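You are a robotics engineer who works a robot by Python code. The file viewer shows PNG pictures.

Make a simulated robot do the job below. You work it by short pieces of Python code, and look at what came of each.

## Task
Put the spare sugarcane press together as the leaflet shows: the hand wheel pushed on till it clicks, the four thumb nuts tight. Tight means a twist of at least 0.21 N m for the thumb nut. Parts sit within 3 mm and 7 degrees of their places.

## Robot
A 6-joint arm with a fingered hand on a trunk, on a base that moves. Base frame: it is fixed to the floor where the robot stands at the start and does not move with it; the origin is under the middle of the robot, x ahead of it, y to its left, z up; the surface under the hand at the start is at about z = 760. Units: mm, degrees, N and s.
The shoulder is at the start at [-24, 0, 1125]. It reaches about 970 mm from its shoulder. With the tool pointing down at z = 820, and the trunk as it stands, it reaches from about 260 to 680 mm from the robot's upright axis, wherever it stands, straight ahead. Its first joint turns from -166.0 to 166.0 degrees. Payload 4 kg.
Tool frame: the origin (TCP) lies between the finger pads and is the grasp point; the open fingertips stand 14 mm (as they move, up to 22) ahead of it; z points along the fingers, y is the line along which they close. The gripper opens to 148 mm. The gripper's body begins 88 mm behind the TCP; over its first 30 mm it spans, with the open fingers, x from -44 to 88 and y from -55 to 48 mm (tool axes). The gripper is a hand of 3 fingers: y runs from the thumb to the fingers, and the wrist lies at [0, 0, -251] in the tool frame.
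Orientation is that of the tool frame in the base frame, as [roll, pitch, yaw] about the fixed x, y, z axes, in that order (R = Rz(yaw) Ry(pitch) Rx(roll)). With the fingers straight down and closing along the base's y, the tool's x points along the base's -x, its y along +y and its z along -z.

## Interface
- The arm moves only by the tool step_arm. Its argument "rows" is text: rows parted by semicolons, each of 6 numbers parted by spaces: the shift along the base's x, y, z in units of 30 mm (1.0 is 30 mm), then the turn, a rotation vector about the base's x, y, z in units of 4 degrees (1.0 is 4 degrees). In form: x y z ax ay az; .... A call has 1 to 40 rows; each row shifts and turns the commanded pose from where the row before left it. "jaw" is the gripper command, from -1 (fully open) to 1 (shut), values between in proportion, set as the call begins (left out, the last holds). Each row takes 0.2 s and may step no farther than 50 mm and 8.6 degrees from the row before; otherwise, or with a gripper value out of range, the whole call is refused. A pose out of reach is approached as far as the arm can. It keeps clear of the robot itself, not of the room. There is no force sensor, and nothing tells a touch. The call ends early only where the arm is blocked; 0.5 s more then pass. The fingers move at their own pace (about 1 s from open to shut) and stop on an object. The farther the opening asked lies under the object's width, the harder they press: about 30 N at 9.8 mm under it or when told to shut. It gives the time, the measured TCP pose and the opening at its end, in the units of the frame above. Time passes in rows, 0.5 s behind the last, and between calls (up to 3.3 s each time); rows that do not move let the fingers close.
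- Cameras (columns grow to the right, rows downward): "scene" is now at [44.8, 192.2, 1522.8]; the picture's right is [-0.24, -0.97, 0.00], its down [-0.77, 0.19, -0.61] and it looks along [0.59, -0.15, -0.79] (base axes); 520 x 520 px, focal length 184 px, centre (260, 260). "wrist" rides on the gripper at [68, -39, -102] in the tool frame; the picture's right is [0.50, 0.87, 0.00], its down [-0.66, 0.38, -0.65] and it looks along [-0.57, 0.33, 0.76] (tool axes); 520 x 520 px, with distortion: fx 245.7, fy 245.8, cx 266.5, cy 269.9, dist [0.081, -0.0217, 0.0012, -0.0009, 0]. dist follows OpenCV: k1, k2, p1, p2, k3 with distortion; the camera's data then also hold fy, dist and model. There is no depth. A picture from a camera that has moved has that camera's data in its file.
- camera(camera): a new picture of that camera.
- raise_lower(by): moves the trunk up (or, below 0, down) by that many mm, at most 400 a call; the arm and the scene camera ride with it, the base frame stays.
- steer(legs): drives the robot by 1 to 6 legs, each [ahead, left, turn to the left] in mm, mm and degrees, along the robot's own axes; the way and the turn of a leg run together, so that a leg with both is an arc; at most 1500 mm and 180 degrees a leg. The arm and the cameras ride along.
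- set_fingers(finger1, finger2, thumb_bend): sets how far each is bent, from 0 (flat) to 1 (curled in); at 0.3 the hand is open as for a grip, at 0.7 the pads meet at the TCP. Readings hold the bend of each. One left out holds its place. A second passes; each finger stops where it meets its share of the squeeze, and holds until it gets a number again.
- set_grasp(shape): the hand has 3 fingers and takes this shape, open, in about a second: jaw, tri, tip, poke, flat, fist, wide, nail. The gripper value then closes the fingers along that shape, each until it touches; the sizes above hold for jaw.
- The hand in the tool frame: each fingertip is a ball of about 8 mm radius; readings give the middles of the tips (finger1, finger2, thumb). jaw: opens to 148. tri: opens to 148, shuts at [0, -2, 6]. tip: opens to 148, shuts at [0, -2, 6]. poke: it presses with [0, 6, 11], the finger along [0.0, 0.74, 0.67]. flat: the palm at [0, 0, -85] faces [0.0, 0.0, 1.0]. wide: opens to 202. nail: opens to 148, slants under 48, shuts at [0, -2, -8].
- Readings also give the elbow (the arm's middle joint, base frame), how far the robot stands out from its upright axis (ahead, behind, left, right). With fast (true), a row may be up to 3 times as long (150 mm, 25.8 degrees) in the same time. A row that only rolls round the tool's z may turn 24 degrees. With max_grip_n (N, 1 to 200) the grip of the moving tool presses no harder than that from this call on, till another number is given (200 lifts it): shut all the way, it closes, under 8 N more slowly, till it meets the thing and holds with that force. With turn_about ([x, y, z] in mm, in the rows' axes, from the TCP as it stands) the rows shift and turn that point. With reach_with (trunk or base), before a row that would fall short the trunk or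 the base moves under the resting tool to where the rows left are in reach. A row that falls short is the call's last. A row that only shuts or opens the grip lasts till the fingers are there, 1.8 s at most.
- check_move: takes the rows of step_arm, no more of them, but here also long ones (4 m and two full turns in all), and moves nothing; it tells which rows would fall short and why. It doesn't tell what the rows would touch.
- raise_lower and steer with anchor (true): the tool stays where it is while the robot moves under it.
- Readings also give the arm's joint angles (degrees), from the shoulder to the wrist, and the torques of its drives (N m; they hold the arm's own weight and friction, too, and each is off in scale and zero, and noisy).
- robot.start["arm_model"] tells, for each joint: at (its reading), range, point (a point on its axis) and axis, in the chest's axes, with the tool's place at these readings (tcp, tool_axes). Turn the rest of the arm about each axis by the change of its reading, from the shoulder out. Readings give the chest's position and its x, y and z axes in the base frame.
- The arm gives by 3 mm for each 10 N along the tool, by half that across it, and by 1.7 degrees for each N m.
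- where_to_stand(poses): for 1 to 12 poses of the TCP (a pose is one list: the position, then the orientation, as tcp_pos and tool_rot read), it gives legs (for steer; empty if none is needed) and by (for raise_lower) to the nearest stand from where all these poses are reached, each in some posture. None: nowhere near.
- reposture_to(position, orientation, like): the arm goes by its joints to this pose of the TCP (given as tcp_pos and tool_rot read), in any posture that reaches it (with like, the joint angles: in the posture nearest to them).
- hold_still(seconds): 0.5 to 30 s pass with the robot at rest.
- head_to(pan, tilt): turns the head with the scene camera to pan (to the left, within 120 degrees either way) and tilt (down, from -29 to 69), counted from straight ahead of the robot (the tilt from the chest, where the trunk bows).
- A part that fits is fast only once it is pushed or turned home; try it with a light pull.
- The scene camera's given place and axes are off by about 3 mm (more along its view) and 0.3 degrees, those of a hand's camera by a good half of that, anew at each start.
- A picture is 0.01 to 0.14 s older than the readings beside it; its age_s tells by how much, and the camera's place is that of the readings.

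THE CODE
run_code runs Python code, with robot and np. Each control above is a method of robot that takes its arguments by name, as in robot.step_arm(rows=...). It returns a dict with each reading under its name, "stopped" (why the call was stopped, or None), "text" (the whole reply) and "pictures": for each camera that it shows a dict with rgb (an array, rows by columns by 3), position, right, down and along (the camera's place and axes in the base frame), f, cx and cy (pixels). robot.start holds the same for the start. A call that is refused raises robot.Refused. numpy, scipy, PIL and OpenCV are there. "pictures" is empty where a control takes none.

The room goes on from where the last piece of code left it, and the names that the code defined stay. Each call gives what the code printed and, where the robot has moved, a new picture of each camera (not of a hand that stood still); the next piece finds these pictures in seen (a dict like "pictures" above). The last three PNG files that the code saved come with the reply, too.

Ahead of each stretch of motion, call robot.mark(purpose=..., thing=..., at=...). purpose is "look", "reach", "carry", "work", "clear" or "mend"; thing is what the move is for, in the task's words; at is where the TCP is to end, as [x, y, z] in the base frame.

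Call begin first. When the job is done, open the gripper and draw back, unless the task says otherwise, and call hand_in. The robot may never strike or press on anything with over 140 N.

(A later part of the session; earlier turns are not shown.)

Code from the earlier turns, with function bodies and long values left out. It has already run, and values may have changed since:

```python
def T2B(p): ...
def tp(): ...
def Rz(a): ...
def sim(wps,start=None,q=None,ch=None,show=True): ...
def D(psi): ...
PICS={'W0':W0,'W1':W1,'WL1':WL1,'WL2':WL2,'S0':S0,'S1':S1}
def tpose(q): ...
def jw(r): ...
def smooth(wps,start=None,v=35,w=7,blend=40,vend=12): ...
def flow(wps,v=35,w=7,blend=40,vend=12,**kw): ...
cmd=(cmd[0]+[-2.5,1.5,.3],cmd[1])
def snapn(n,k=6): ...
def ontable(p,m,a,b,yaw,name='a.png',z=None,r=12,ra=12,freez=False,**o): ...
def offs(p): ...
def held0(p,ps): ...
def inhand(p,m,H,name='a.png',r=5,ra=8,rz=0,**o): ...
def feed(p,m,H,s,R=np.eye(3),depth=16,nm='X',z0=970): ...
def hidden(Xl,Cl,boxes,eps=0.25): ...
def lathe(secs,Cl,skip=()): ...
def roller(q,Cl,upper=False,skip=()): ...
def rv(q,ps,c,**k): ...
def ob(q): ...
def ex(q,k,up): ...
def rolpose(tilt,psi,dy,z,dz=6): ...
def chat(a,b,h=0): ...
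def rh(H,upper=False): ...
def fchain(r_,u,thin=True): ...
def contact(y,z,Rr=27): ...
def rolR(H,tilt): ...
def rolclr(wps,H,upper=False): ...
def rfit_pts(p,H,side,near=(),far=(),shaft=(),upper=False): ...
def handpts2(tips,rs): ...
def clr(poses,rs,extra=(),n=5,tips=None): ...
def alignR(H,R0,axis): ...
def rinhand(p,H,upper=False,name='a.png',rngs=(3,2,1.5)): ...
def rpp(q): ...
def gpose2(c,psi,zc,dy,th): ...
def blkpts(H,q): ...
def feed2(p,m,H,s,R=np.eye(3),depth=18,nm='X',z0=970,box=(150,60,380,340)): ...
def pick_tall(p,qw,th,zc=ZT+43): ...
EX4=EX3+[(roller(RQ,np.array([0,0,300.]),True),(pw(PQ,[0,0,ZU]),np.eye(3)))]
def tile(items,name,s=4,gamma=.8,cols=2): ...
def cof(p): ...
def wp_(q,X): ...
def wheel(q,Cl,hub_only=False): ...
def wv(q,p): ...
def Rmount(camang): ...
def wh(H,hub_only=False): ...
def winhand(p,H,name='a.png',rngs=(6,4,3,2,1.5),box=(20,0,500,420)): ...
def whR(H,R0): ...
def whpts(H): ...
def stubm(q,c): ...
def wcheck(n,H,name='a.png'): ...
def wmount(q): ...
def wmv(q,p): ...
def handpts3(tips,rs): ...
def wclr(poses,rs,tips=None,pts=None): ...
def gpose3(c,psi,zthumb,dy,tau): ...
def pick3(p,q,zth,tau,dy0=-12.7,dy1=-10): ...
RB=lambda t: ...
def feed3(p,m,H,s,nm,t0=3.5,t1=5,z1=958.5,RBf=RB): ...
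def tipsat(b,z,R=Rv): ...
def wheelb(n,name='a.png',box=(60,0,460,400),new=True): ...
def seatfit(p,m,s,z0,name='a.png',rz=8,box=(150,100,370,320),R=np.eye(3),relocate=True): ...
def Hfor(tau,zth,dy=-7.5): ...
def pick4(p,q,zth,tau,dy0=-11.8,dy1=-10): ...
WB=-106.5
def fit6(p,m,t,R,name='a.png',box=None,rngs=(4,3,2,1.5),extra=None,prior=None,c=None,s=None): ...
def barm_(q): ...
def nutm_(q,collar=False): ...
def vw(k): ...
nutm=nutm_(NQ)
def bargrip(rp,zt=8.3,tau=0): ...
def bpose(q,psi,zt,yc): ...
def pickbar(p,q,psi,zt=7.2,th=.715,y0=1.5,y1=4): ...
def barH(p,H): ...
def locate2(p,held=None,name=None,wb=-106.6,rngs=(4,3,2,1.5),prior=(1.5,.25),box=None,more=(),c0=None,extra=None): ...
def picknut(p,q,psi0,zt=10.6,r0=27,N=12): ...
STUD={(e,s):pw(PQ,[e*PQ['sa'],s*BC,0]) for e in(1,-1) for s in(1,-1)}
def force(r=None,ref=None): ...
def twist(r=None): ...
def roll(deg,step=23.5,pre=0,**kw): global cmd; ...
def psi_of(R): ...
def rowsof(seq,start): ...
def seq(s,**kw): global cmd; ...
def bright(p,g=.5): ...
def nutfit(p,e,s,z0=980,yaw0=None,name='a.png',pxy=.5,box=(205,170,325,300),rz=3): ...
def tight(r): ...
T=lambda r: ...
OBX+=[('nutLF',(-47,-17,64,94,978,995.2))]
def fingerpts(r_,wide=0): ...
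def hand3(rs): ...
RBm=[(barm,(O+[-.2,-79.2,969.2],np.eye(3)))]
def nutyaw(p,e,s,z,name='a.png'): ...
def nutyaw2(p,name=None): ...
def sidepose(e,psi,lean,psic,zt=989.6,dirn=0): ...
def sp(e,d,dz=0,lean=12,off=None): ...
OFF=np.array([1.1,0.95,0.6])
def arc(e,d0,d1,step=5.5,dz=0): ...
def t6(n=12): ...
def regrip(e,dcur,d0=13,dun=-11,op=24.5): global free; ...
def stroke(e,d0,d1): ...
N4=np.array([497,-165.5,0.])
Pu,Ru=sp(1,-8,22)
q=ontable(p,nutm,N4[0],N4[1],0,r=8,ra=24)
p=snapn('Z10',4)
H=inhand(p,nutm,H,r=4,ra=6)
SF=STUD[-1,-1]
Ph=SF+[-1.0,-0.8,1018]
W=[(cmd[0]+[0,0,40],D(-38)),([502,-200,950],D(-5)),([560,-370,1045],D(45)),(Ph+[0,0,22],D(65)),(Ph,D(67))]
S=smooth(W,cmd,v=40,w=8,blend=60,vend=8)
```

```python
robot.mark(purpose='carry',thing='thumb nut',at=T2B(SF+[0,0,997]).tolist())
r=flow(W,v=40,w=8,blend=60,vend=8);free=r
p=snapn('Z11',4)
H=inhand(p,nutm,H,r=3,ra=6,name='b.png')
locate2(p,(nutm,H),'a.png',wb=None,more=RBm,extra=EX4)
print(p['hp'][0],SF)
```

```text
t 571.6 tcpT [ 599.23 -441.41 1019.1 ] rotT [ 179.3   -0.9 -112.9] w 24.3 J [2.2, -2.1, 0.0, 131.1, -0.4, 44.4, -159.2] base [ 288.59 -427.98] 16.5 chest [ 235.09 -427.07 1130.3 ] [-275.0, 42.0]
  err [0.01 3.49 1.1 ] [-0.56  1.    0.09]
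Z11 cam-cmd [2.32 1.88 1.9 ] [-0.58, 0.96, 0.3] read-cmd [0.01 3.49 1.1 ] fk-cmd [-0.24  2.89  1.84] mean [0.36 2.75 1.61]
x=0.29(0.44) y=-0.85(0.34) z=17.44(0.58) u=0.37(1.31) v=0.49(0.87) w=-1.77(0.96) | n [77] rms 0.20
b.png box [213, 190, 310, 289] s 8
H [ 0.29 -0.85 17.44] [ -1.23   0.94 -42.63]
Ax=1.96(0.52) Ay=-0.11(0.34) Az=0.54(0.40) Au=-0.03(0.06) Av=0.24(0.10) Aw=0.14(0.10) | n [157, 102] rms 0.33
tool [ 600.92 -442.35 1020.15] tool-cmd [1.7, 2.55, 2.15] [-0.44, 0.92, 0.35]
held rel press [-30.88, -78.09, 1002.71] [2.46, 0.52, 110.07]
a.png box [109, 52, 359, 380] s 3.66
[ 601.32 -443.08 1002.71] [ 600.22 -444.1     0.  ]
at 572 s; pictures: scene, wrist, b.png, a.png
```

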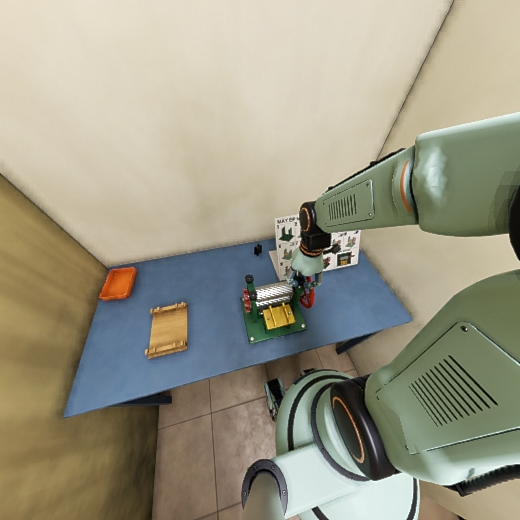

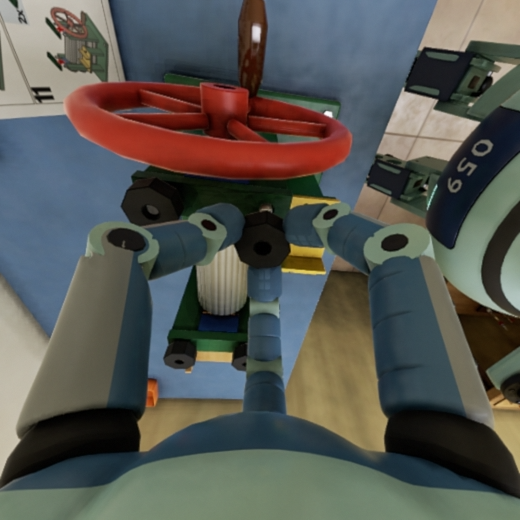

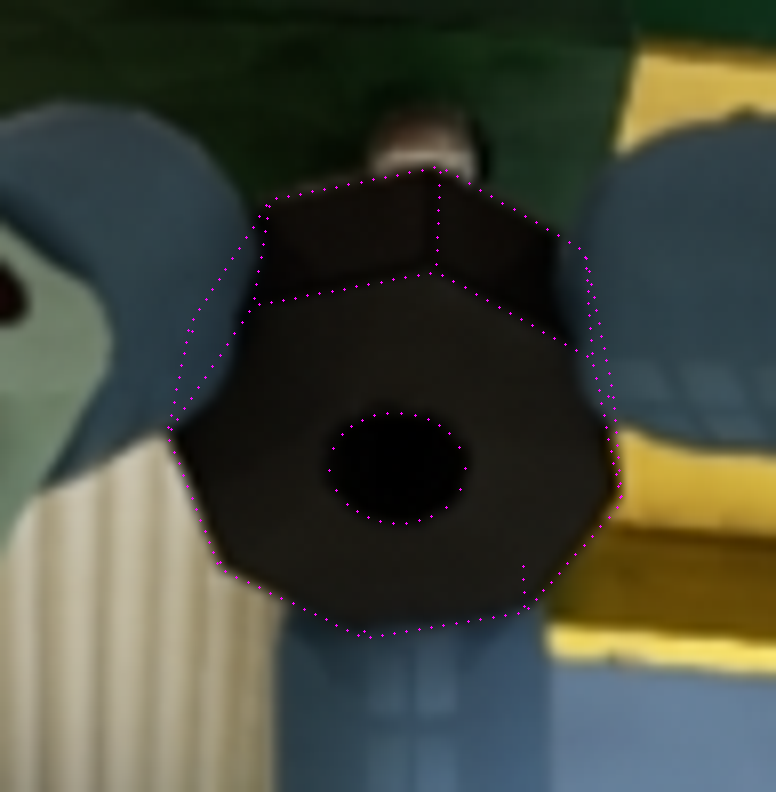

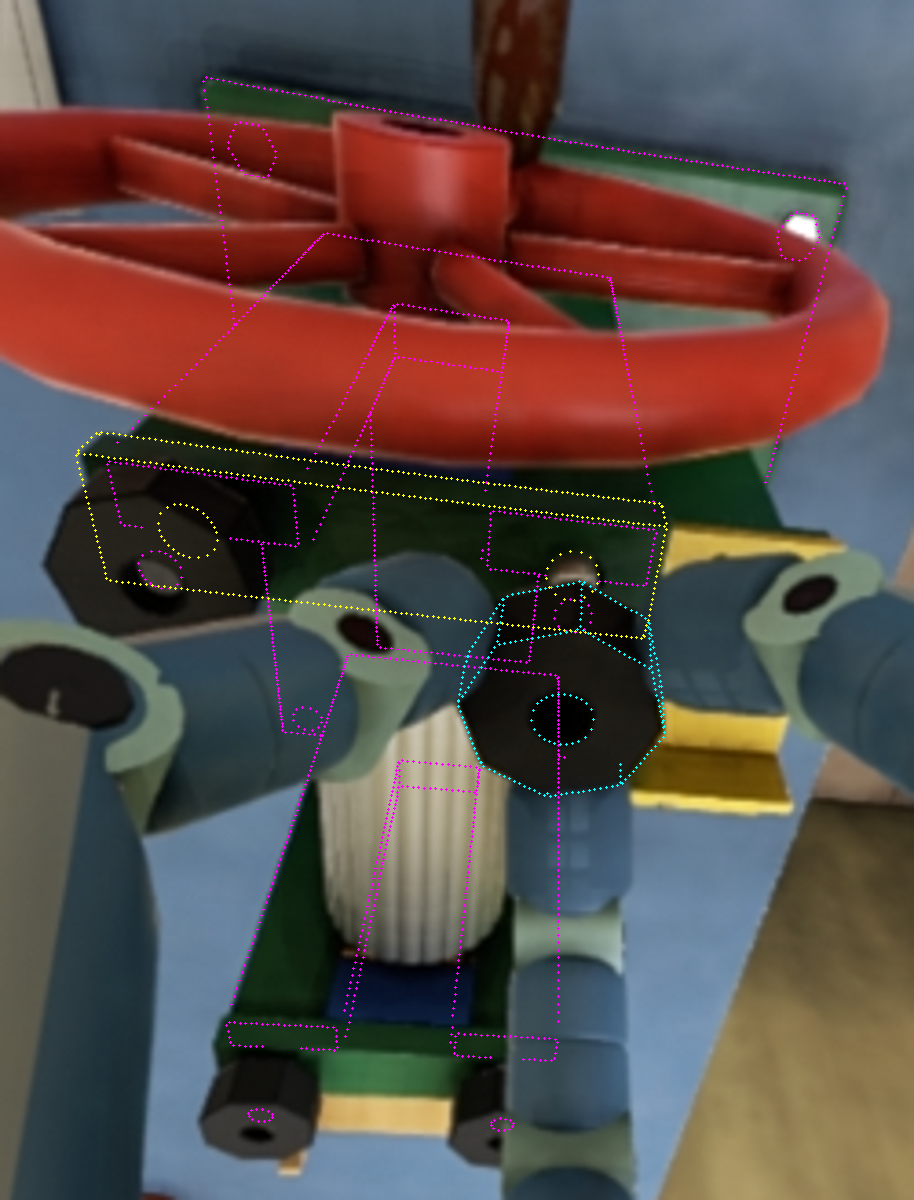

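```python
pb=bright(p)
locate2(pb,(nutm,H),'a.png',wb=WB,more=RBm,extra=EX4,box=(200,160,330,290))
print(pb['hp'][0]-SF)
qq=nutfit(pb,1,-1,978.4,name='b.png',box=(105,160,205,245),pxy=1.0);print(qq,STUD[1,-1])
```

```text
Ax=1.45(0.29) Ay=1.83(0.12) Az=-1.51(0.15) Au=-0.41(0.03) Av=-0.19(0.07) Aw=0.13(0.04) | n [152, 112, 582] rms 0.38
tool [ 601.21 -441.09 1017.54] tool-cmd [1.99, 3.81, -0.46] [-0.82, 0.48, 0.34]
held rel press [-30.46, -76.95, 1000.1] [2.18, 1.02, 110.06]
a.png box [200, 160, 330, 290] s 9.23
[   1.51    2.17 1000.1 ]
a=664.77(0.16) b=-442.09(0.18) z=977.11(0.35) yaw=16.82(0.36) | n [319] rms 0.36
b.png box [105, 160, 205, 245] s 8
{'a': np.float64(664.7735886644343), 'b': np.float64(-442.0853310638871), 'z': np.float64(977.1057035855513), 'yaw': np.float64(16.823320692670226)} [ 664.17 -444.19    0.  ]
at 572 s; pictures: a.png, b.png
```

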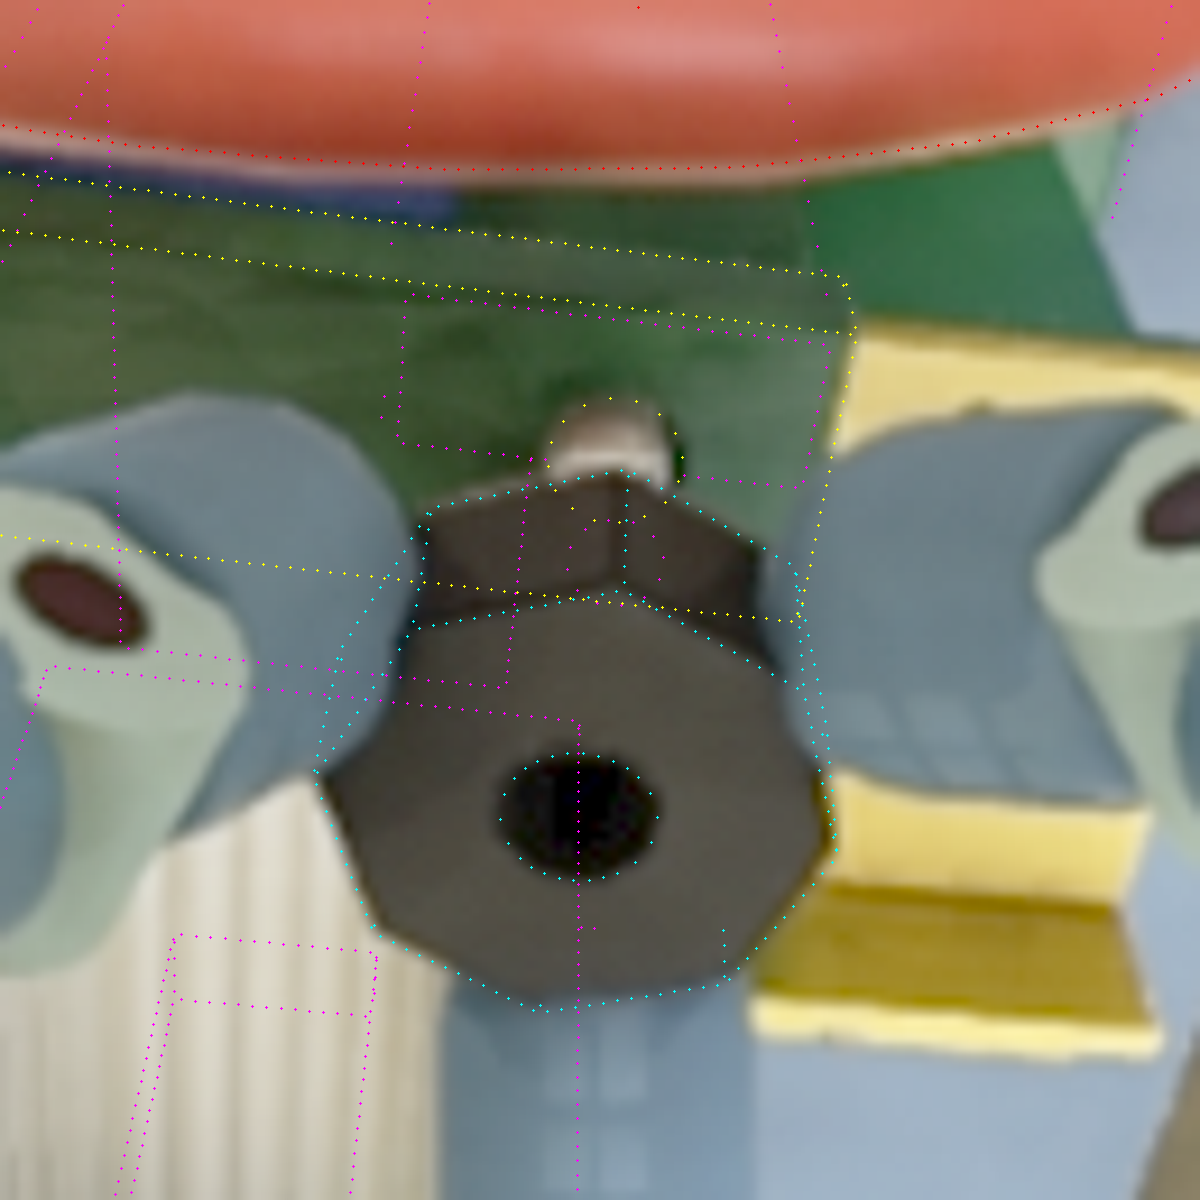

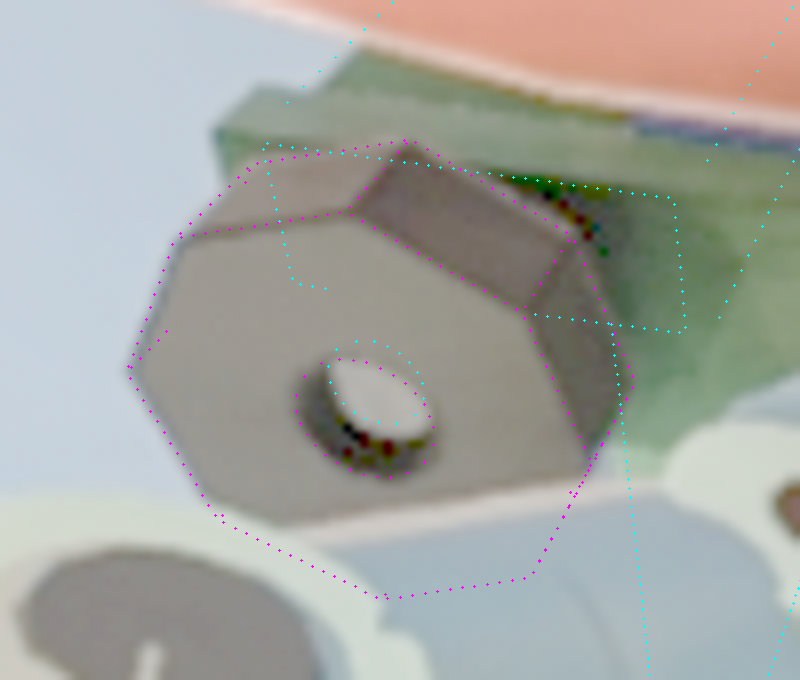

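```python
PF=cmd[0]+[-1.0,-0.8,0];PF[2]=0
r=seq([(PF+[0,0,1012],cmd[1],4),(PF+[0,0,1005.5],cmd[1],2.5)])
p=snapn('Z12',4)
H=inhand(p,nutm,H,r=2,ra=4,name=None)
pb=bright(p);locate2(pb,(nutm,H),'a.png',wb=None,more=RBm,extra=EX4,box=(200,160,330,290));print(pb['hp'][0]-SF)
qq=nutfit(pb,1,-1,978.4,name=None,pxy=1.0);print(qq,STUD[1,-1])
```

```text
t 573.1 q6 -159.6 T6 -0.1 twist [ 1.9  3.2 -1.1] r [20.  18.8 20.2] err [-0.2  1.5  0.9] [-0.42, 1.05, -0.01] F [1.3 3.1 1. ] None
Z12 cam-cmd [2.04 1.87 1.8 ] [-0.57, 0.92, 0.26] read-cmd [-0.24  1.53  0.9 ] fk-cmd [-1.22  1.82  1.82] mean [-0.14  1.74  1.51]
x=1.99(0.36) y=-1.98(0.31) z=15.40(0.51) u=1.66(1.09) v=1.21(0.73) w=0.92(0.80) | n [82] rms 0.16
H [ 1.99 -1.98 15.4 ] [ -0.14   2.79 -45.68]
Ax=1.30(0.49) Ay=1.65(0.29) Az=2.74(0.35) Au=-0.85(0.05) Av=0.07(0.09) Aw=0.01(0.08) | n [149, 122] rms 0.35
tool [ 599.26 -443.86 1008.66] tool-cmd [1.04, 1.84, 3.16] [-1.25, 0.71, 0.18]
held rel press [-32.07, -81.82, 993.31] [2.32, 3.33, 113.03]
a.png box [200, 160, 330, 290] s 9.23
[ -0.1   -2.7  993.31]
a=664.71(0.21) b=-443.18(0.22) z=979.89(0.43) yaw=17.04(0.36) | n [266] rms 0.35
{'a': np.float64(664.7137017650408), 'b': np.float64(-443.18307986950975), 'z': np.float64(979.8860604464137), 'yaw': np.float64(17.04197970074542)} [ 664.17 -444.19    0.  ]
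at 573 s; pictures: scene, wrist, a.png
```

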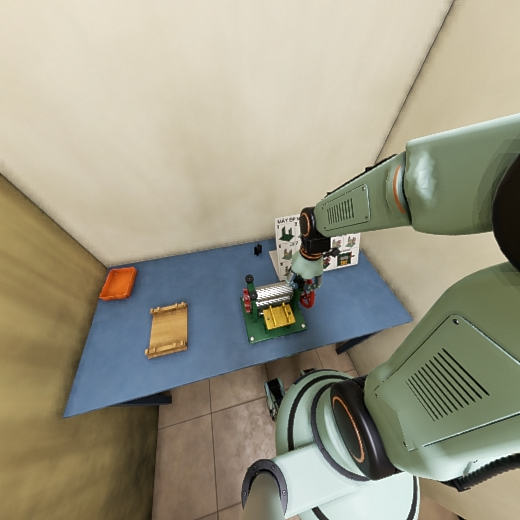

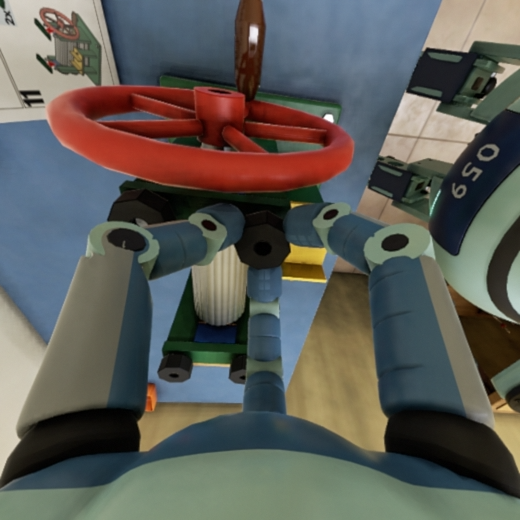

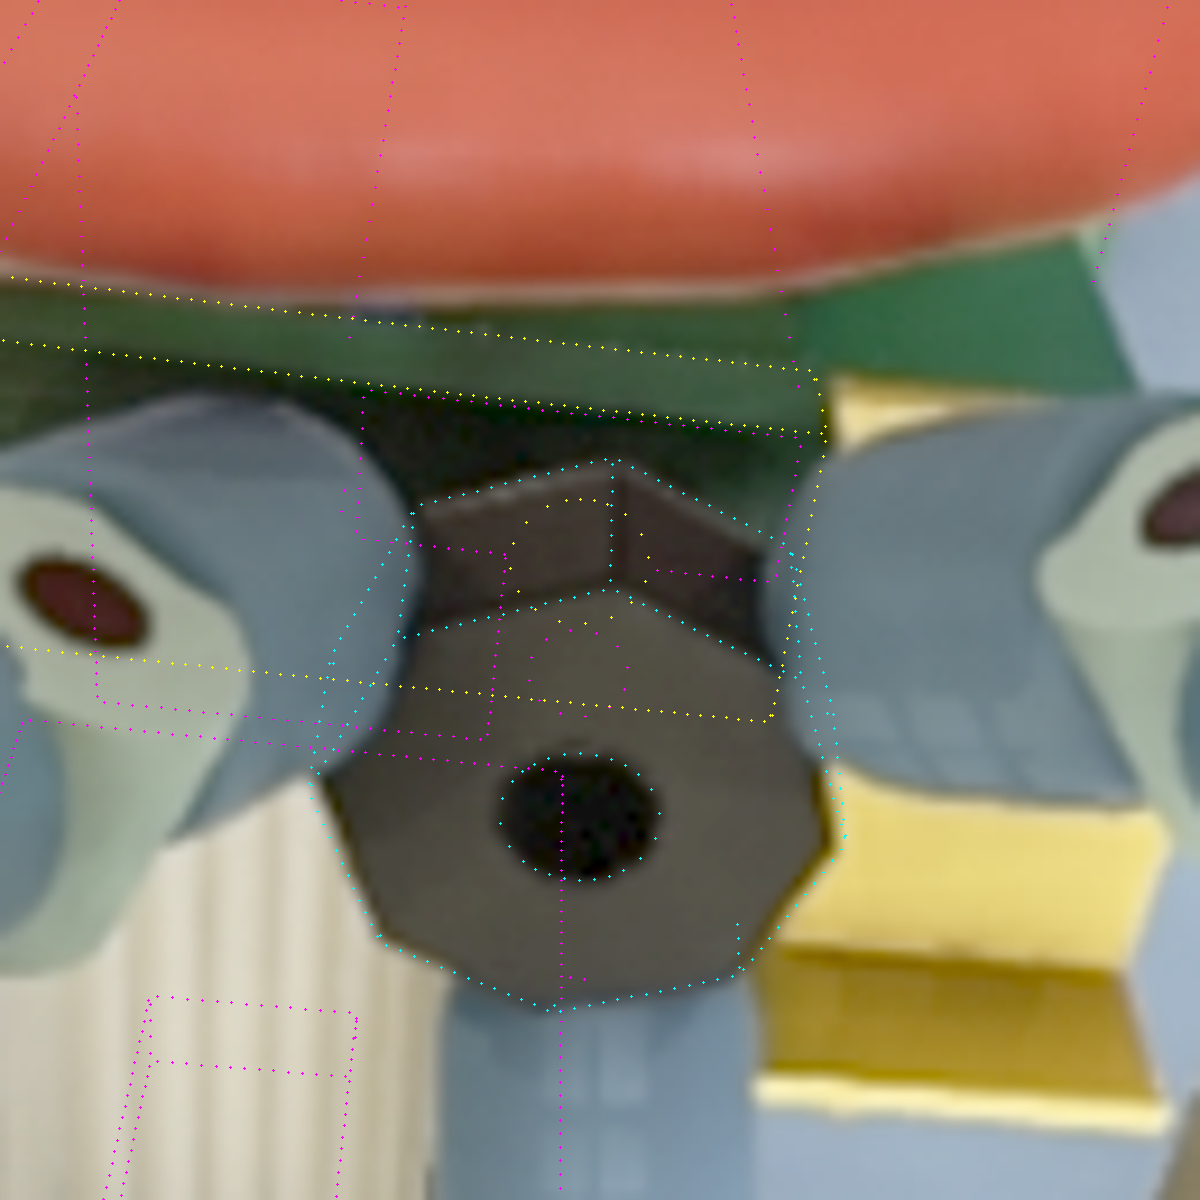

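```python
r=seq([(PF+[0,0,1002],cmd[1],2)])
P,R=tp()
if P[2]-cmd[0][2]<2.0 and force(r,free)[2]<5:
    r=seq([(PF+[0,0,997.5],cmd[1],2.3)])
p=snapn('Z13',4)
pb=bright(p);H=inhand(pb,nutm,(np.array([0.6,-0.8,17.2]),H[1]),r=2,ra=4,name=None)
locate2(pb,(nutm,H),'a.png',wb=None,more=RBm,extra=EX4,box=(200,160,330,290));print(pb['hp'][0]-SF)
```

```text
t 574.0 q6 -159.6 T6 -0.02 twist [ 2.7  3.2 -1.1] r [18.9 18.8 20.2] err [-0.3  1.9  2.4] [-0.42, 1.05, -0.01] F [ 2.8  2.7 -0.4] None
Z13 cam-cmd [1.34 0.08 2.48] [-0.57, 0.88, 0.13] read-cmd [-0.34  1.87  2.4 ] fk-cmd [-1.56  1.82  1.61] mean [-0.52  1.26  2.16]
x=1.72(0.33) y=-2.03(0.29) z=15.91(0.51) u=0.89(0.91) v=-0.12(0.72) w=-1.30(0.63) | n [81] rms 0.17
H [ 1.72 -2.03 15.91] [  0.73   3.02 -44.95]
Ax=1.33(0.50) Ay=1.67(0.29) Az=2.26(0.34) Au=-0.82(0.05) Av=0.01(0.10) Aw=0.06(0.09) | n [160, 115] rms 0.39
tool [ 598.93 -444.26 1005.37] tool-cmd [0.71, 1.45, 3.37] [-1.22, 0.63, 0.15]
held rel press [-32.23, -81.98, 989.51] [1.5, 3.88, 112.27]
a.png box [200, 160, 330, 290] s 9.23
[ -0.26  -2.86 989.51]
at 574 s; pictures: scene, wrist, a.png
```

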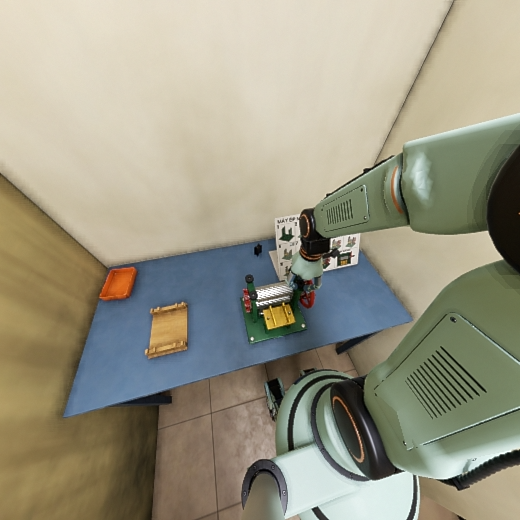

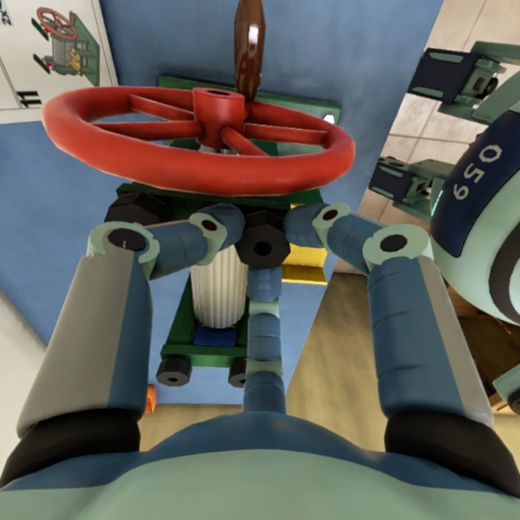

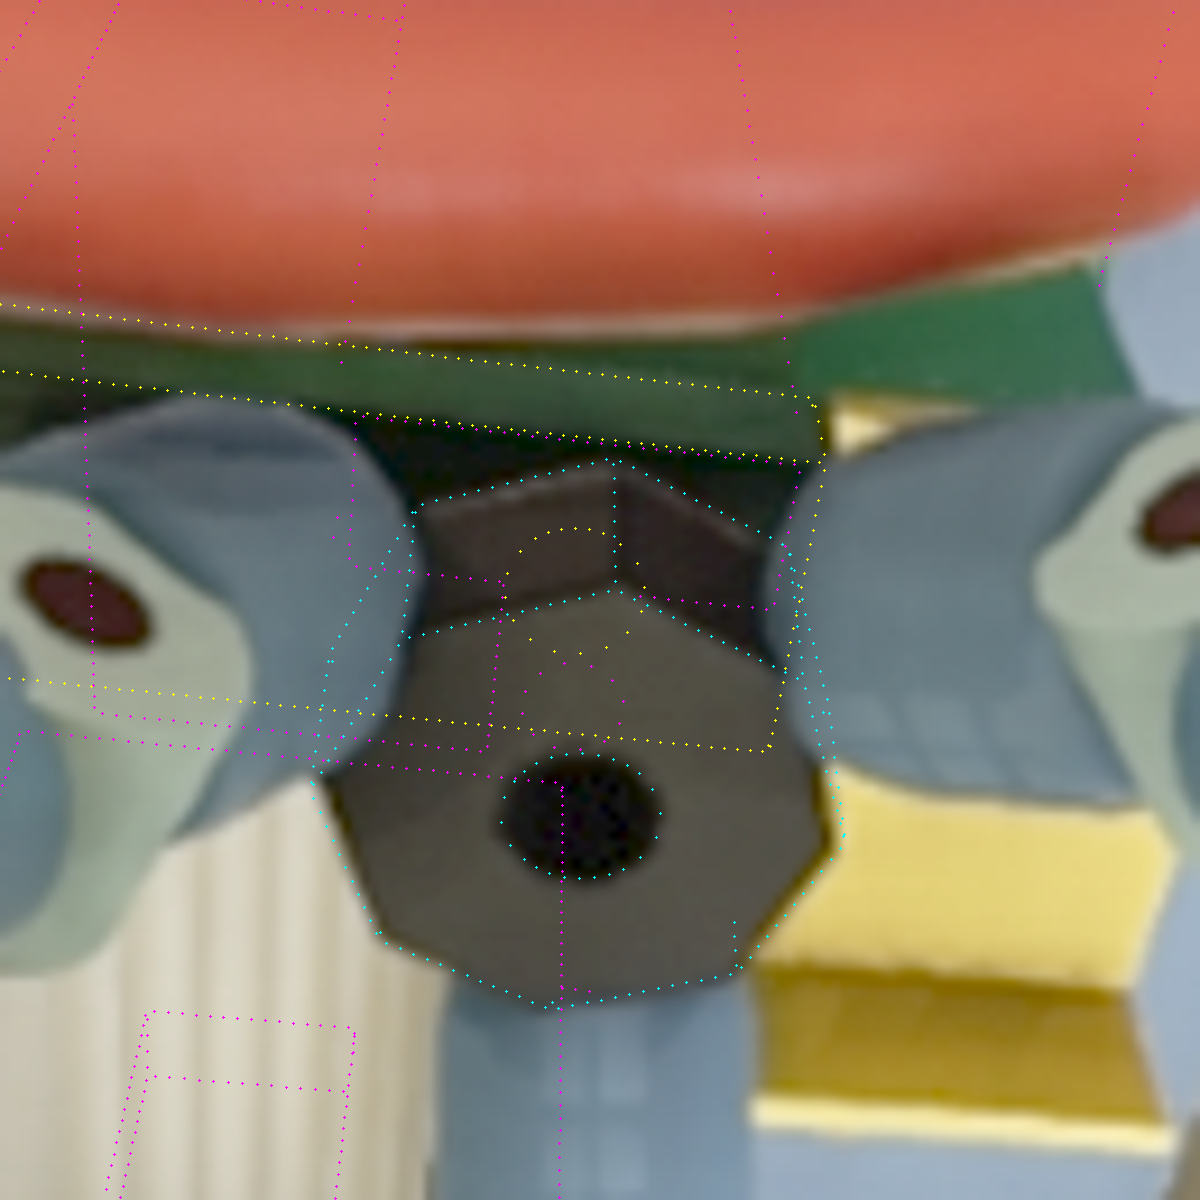

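```python
r=seq([(PF+[0,0,996.8],cmd[1],2.6)])
p=snapn('Z14',4)
pb=bright(p);H=inhand(pb,nutm,(np.array([0.6,-0.8,17.2]),H[1]),r=2,ra=4,name=None)
locate2(pb,(nutm,H),'a.png',wb=None,more=RBm,extra=EX4,box=(200,160,330,290));print(pb['hp'][0]-SF)
```

```text
t 574.9 q6 -159.4 T6 -0.05 twist [-0.7  3.2 -0.9] r [17.6 18.8 20.1] err [-0.5  1.3  2.1] [-0.55, 1.0, -0.01] F [1.4 2.9 6.3] None
Z14 cam-cmd [0.84 1.64 3.49] [-0.64, 0.84, 0.23] read-cmd [-0.51  1.3   2.1 ] fk-cmd [-1.63  2.27  3.21] mean [-0.77  1.74  2.93]
x=1.74(0.35) y=-2.39(0.30) z=14.95(0.52) u=1.17(0.94) v=0.17(0.77) w=0.08(0.62) | n [75] rms 0.17
H [ 1.74 -2.39 14.95] [  1.78   3.64 -44.85]
Ax=1.51(0.48) Ay=1.71(0.27) Az=2.68(0.30) Au=-0.78(0.05) Av=0.06(0.09) Aw=0.08(0.09) | n [156, 109] rms 0.39
tool [ 598.74 -443.68 1001.42] tool-cmd [0.52, 2.02, 4.62] [-1.22, 0.65, 0.24]
held rel press [-32.09, -81.54, 986.51] [0.82, 4.83, 112.26]
a.png box [200, 160, 330, 290] s 9.23
[ -0.12  -2.43 986.51]
at 575 s; pictures: scene, wrist, a.png
```

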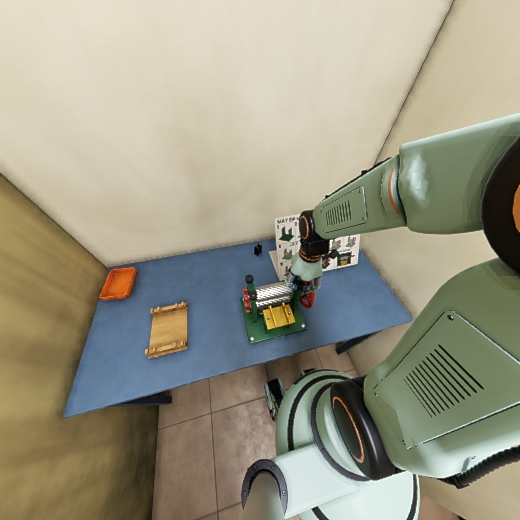

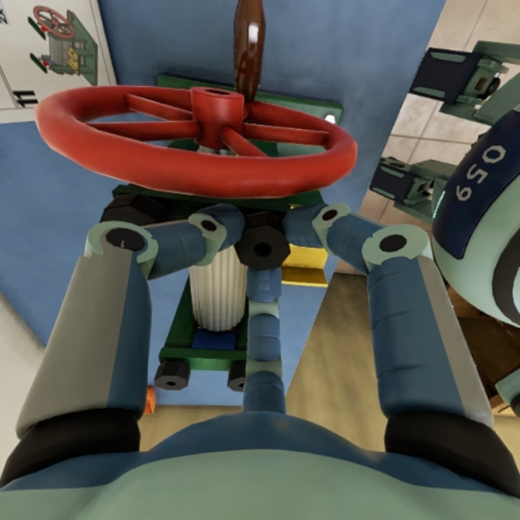

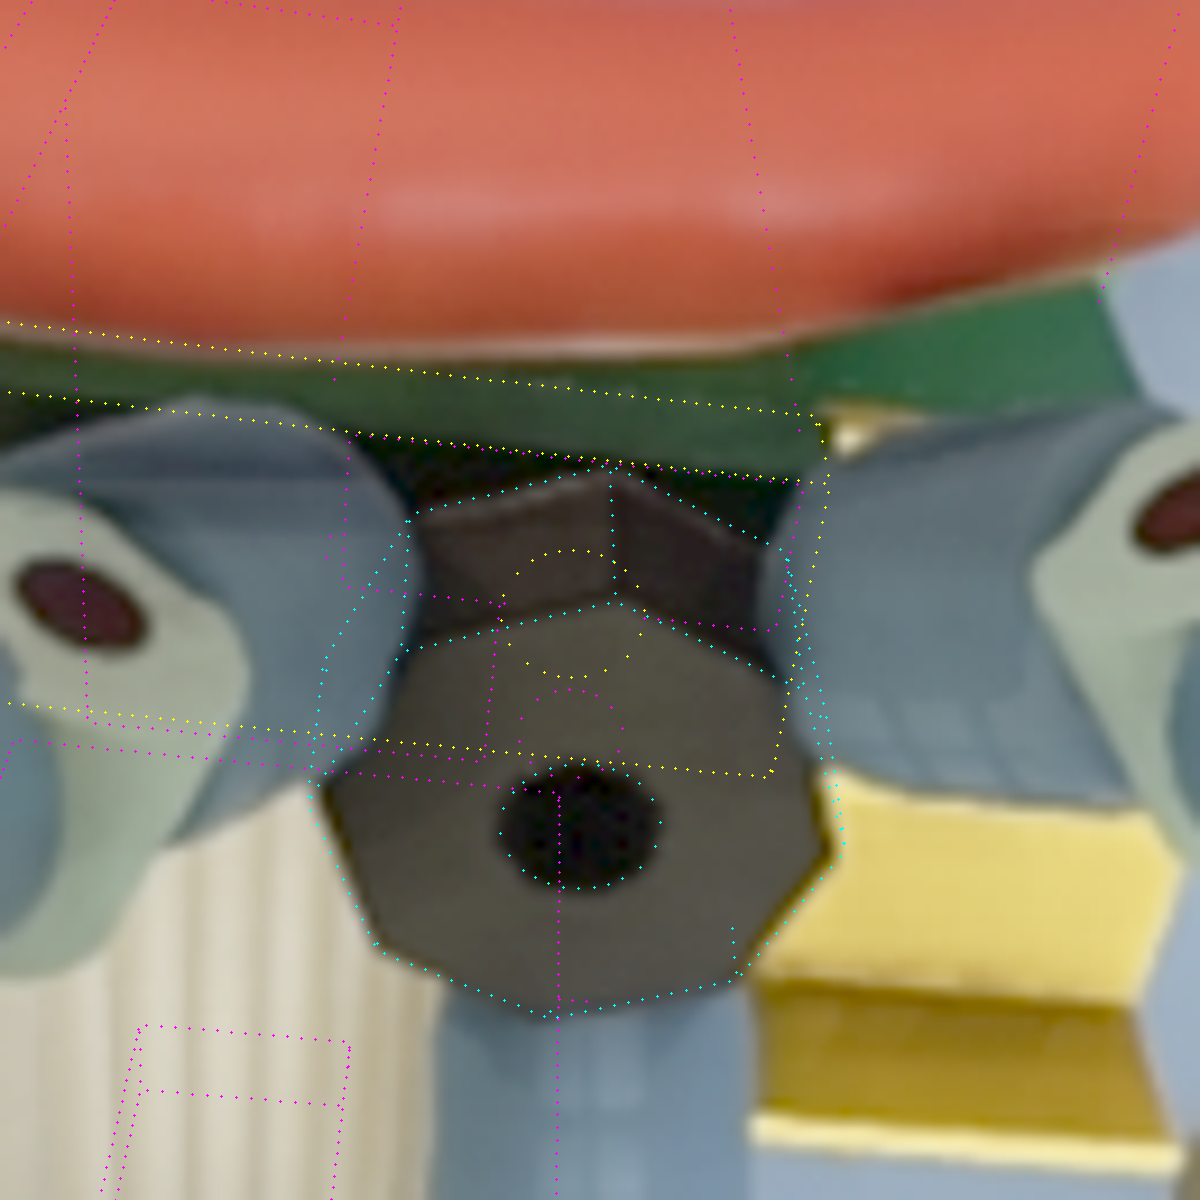

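```python
PXF=SF-[0.8,1.5,0]
robot.mark(purpose='work',thing='thumb nut',at=T2B(PXF+[0,0,1010]).tolist())
r=seq([('z',),(PXF+[0,0,1017],D(71),10)],jaw=jw(24),max_grip_n=12);free=r
p=snapn('Z15',4);pb=bright(p)
locate2(pb,None,None,wb=None,more=RBm,extra=EX4)
q=nutfit(pb,-1,-1,983,name='a.png',pxy=1.0);print(q)
qq=nutfit(pb,1,-1,978.4,name=None,pxy=1.0);print(qq,STUD[1,-1],SF)
```

```text
t 576.6 q6 -163.1 T6 -0.17 twist [ 1.8  0.8 -1.5] r [23.5 24.  22.8] err [ 0.1  2.4 -0.6] [-0.75, 0.89, -0.01] F [0.3 1.  1.1] None
Z15 cam-cmd [1.64 1.52 1.41] [-0.61, 0.84, 0.1] read-cmd [ 0.11  2.43 -0.6 ] fk-cmd [-1.55  2.09  0.96] mean [-0.27  2.01  0.59]
Ax=2.07(0.42) Ay=1.76(0.30) Az=1.90(0.37) Au=-0.83(0.05) Av=0.11(0.09) Aw=0.30(0.08) | n [155, 110] rms 0.39
tool [ 600.64 -443.41 1018.46] tool-cmd [1.22, 2.19, 1.46] [-1.26, 0.7, 0.37]
a=600.26(0.08) b=-443.86(0.27) z=984.36(0.43) yaw=-23.53(0.47) | n [220] rms 0.37
a.png box [205, 170, 325, 300] s 8
{'a': np.float64(600.2628406055363), 'b': np.float64(-443.86056302029516), 'z': np.float64(984.3630243540287), 'yaw': np.float64(-23.532758145818164)}
a=664.75(0.14) b=-442.76(0.17) z=979.53(0.34) yaw=17.44(0.37) | n [310] rms 0.33
{'a': np.float64(664.7473706704914), 'b': np.float64(-442.7594243236002), 'z': np.float64(979.5305938138046), 'yaw': np.float64(17.436651578976733)} [ 664.17 -444.19    0.  ] [ 600.22 -444.1     0.  ]
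at 577 s; pictures: scene, wrist, a.png
```

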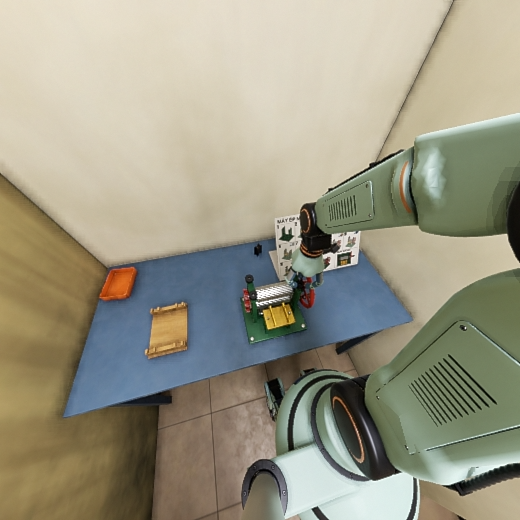

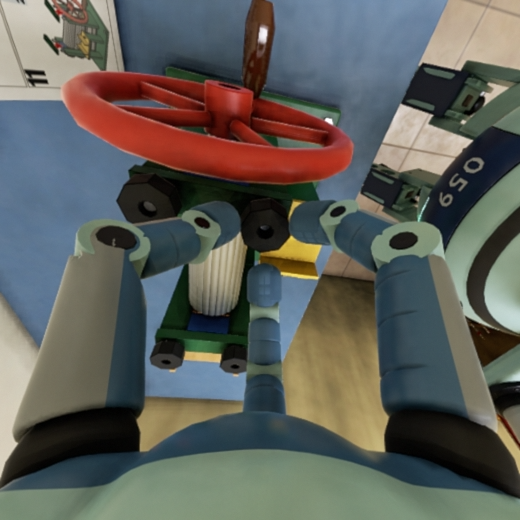

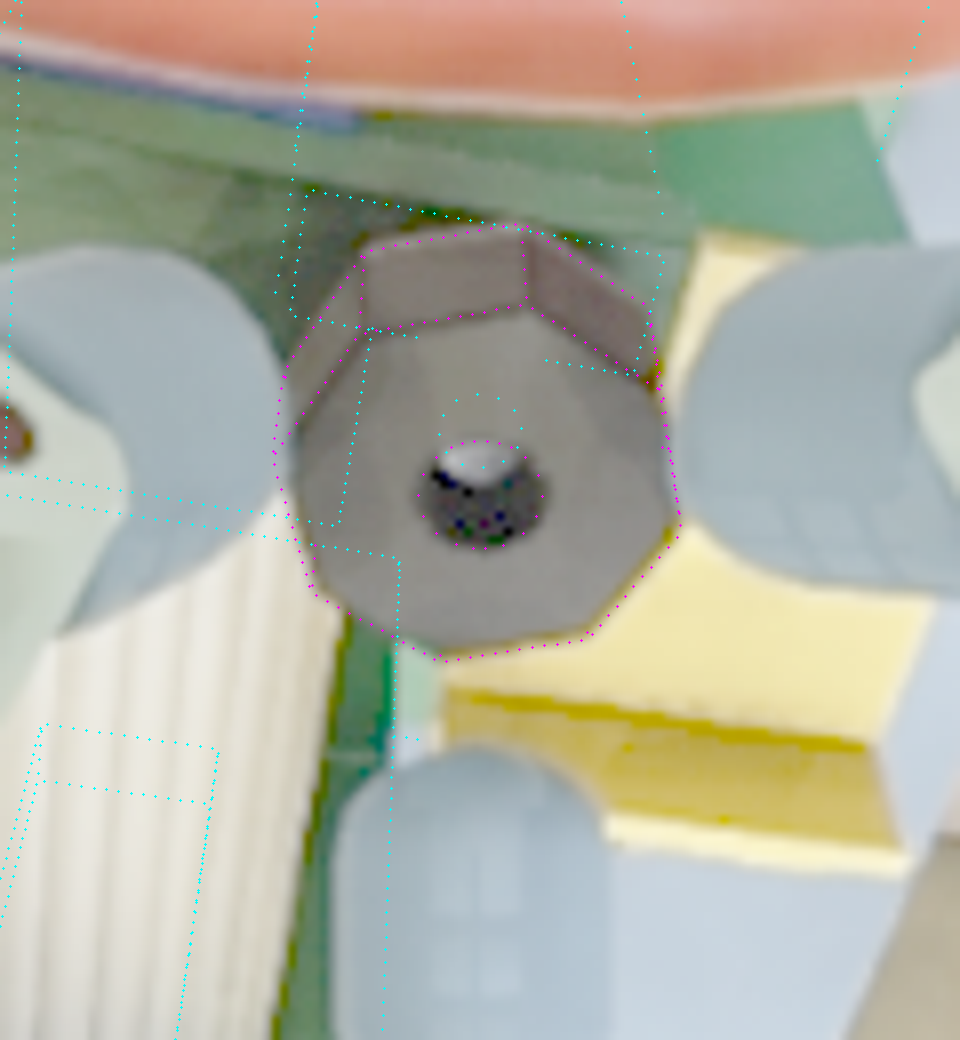

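```python
PXF=SF-[0.7,1.6,0]
r=seq([('z',),(PXF+[0,0,1009.6],cmd[1],3.7)],jaw=1,max_grip_n=12)
p=snapn('Z16',4);y0=nutyaw2(p,'b.png')
r=seq([('r',330)],jaw=1)
p=snapn('Z17',4);y1=nutyaw2(p,'a.png');print(r['fingertips'])
```

```text
t 578.4 q6 -163.1 T6 -0.02 twist [-1.6 -0.7  1.8] r [7.2 6.3 6.2] err [0.9 2.9 4.7] [-0.69, 0.77, -0.0] F [ 1.6 -1.4 11.6] None
Z16 cam-cmd [1.64 1.99 5.52] [-0.61, 0.52, 0.06] read-cmd [0.86 2.9  4.7 ] fk-cmd [-1.38  2.6   4.97] mean [0.04 2.5  5.07]
b.png box [210, 170, 320, 270] s 8
in tool [ 1.72 -0.33 28.93] yaw 4.1
t 581.8 q6 167.1 T6 -0.06 twist [-1.6 -6.3  1. ] r [7.2 6.1 6. ] err [-2.4  1.   3.9] [-0.94, 0.63, 0.29] F [-2.7  0.9  7.8] None
Z17 cam-cmd [-0.69  1.72  3.67] [-0.96, 0.6, 0.52] read-cmd [-2.44  0.97  3.9 ] fk-cmd [-2.04  1.79  3.25] mean [-2.06  1.49  3.61]
a.png box [210, 170, 320, 270] s 8
in tool [ 0.57 -2.4  29.99] yaw 6.8
[[6.3, 3.4, 6.1], [-4.9, 3.6, 6.2], [0.1, -6.0, 5.6]]
at 582 s; pictures: scene, wrist, b.png, a.png
```

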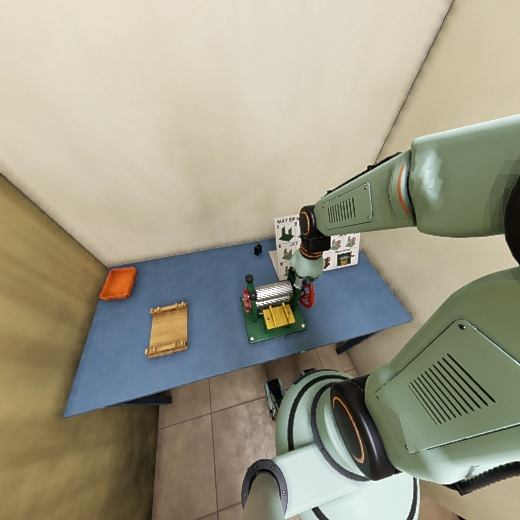

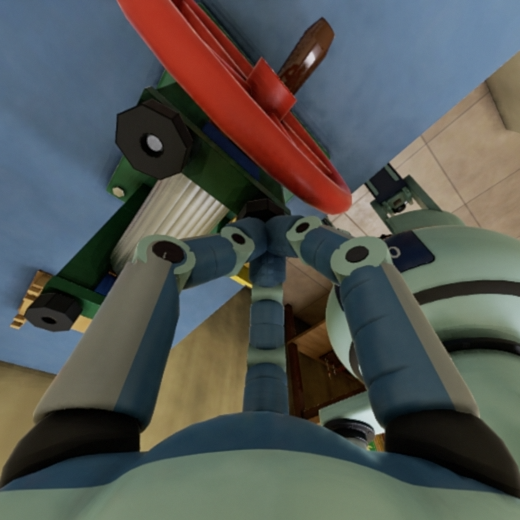

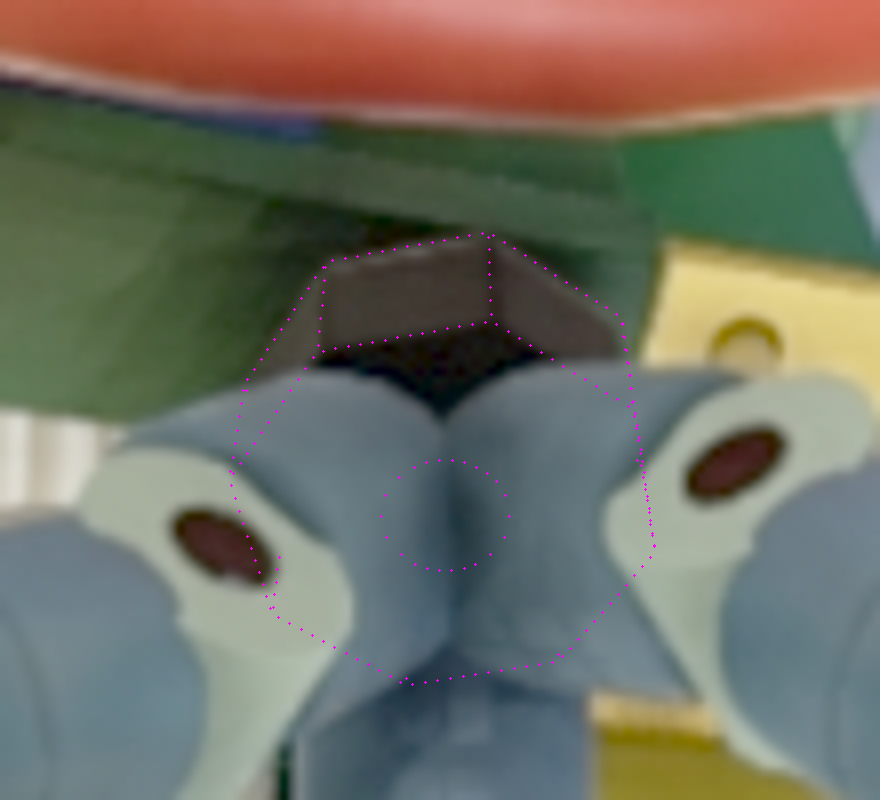

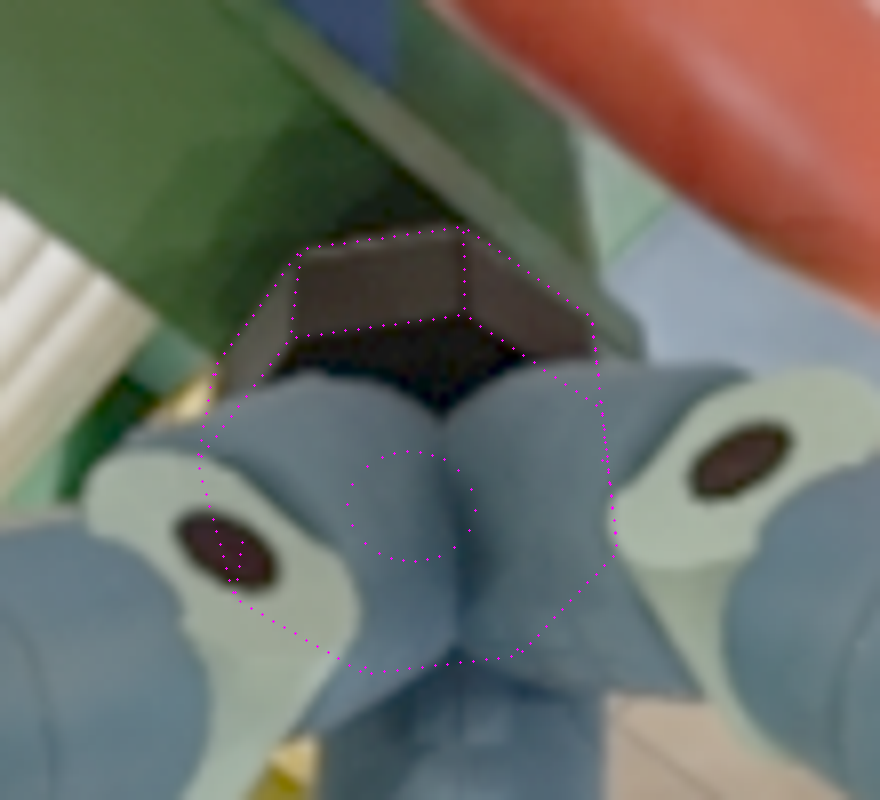

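```python
PXF=SF-[0.2,1.6,0]
def topstroke(zl,zp,deg=330,back=330):
    R0=cmd[1];R1=R0@Rz(-back)
    return seq([(PXF+[0,0,zl],R0,7),('r',-back),(PXF+[0,0,zp],R1,3.6),('r',deg)],jaw=1)
r=topstroke(1015.3,1008.4)
p=snapn('Z18',4);y=nutyaw2(p,'b.png');print(r['fingertips'])
r=topstroke(1014.4,1007.4)
p=snapn('Z19',4);y=nutyaw2(p,'a.png');print(r['fingertips'])
for k in ['Z17','Z18','Z19']:
    pb=bright(PICS[k]);locate2(pb,None,None,wb=None,more=RBm,extra=EX4)
    q=nutfit(pb,-1,-1,981,name=None,pxy=.3);qq=nutfit(pb,1,-1,978.4,name=None,pxy=.3);print(k,q['z'],qq['z'],q['yaw'],qq['yaw'])
```

```text
t 588.9 q6 167.6 T6 -0.07 twist [ -1.6 -10.6   1. ] r [7.2 7.4 6. ] err [-1.9  0.1  2.9] [-1.06, 0.71, 0.29] F [-5.2 -4.1 12.8] None
Z18 cam-cmd [0.07 0.85 4.34] [-1.09, 0.61, 0.38] read-cmd [-1.93  0.14  2.9 ] fk-cmd [-1.96  2.2   3.2 ] mean [-1.61  1.06  3.48]
b.png box [210, 170, 320, 270] s 8
in tool [-0.21 -1.49 29.99] yaw 14.7
[[6.3, 3.4, 6.1], [-5.6, 4.8, 6.6], [0.1, -6.0, 5.6]]
t 595.9 q6 167.1 T6 0.0 twist [-1.6 -7.9  1. ] r [7.2 6.8 6. ] err [-1.3  1.5  4. ] [-0.72, 0.57, 0.2] F [-0.1 -2.9  7.2] None
Z19 cam-cmd [0.92 1.49 3.6 ] [-0.84, 0.5, 0.41] read-cmd [-1.31  1.52  4.  ] fk-cmd [-1.57  2.05  3.58] mean [-0.99  1.69  3.73]
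a.png box [210, 170, 320, 270] s 8
in tool [-0.02 -1.18 30.05] yaw 42.7
[[6.3, 3.4, 6.1], [-5.4, 4.2, 6.9], [0.1, -6.0, 5.6]]
Ax=2.27(0.19) Ay=2.35(0.15) Az=1.47(0.26) Au=-0.48(0.04) Av=0.05(0.05) Aw=1.05(0.04) | n [219, 164] rms 0.35
tool [ 598.63 -443.64 1014.26] tool-cmd [-0.89, 2.06, 4.66] [-1.16, 0.47, 1.41]
a=600.71(0.17) b=-443.85(0.19) z=984.01(0.53) yaw=5.62(0.69) | n [142] rms 0.35
a=664.47(0.04) b=-443.52(0.09) z=980.42(0.19) yaw=17.16(0.27) | n [455] rms 0.35
Z17 984.0053221441449 980.415405442019 5.619574511649462 17.162971276052772
Ax=2.33(0.19) Ay=2.62(0.16) Az=2.00(0.27) Au=-0.59(0.04) Av=0.03(0.06) Aw=0.96(0.04) | n [217, 161] rms 0.35
tool [ 599.78 -443.91 1013.33] tool-cmd [-0.24, 1.79, 4.93] [-1.35, 0.44, 1.22]
a=600.93(0.19) b=-443.80(0.21) z=983.38(0.58) yaw=-2.11(0.60) | n [126] rms 0.38
a=664.46(0.04) b=-443.55(0.09) z=980.39(0.20) yaw=17.21(0.26) | n [451] rms 0.35
Z18 983.3802645233783 980.3886918767901 -2.1096090048623797 17.208031523058796
Ax=1.94(0.19) Ay=2.08(0.16) Az=1.79(0.27) Au=-0.57(0.04) Av=0.05(0.05) Aw=0.82(0.04) | n [212, 161] rms 0.34
tool [ 600.08 -443.67 1012.41] tool-cmd [0.06, 2.03, 5.01] [-1.16, 0.4, 1.11]
a=600.81(0.18) b=-443.64(0.21) z=982.03(0.56) yaw=14.95(0.58) | n [125] rms 0.35
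a=664.51(0.04) b=-443.35(0.09) z=980.23(0.18) yaw=17.12(0.28) | n [450] rms 0.35
Z19 982.0313586321797 980.2267697535347 14.951737386042181 17.11989223417497
at 596 s; pictures: scene, wrist, b.png, a.png
```

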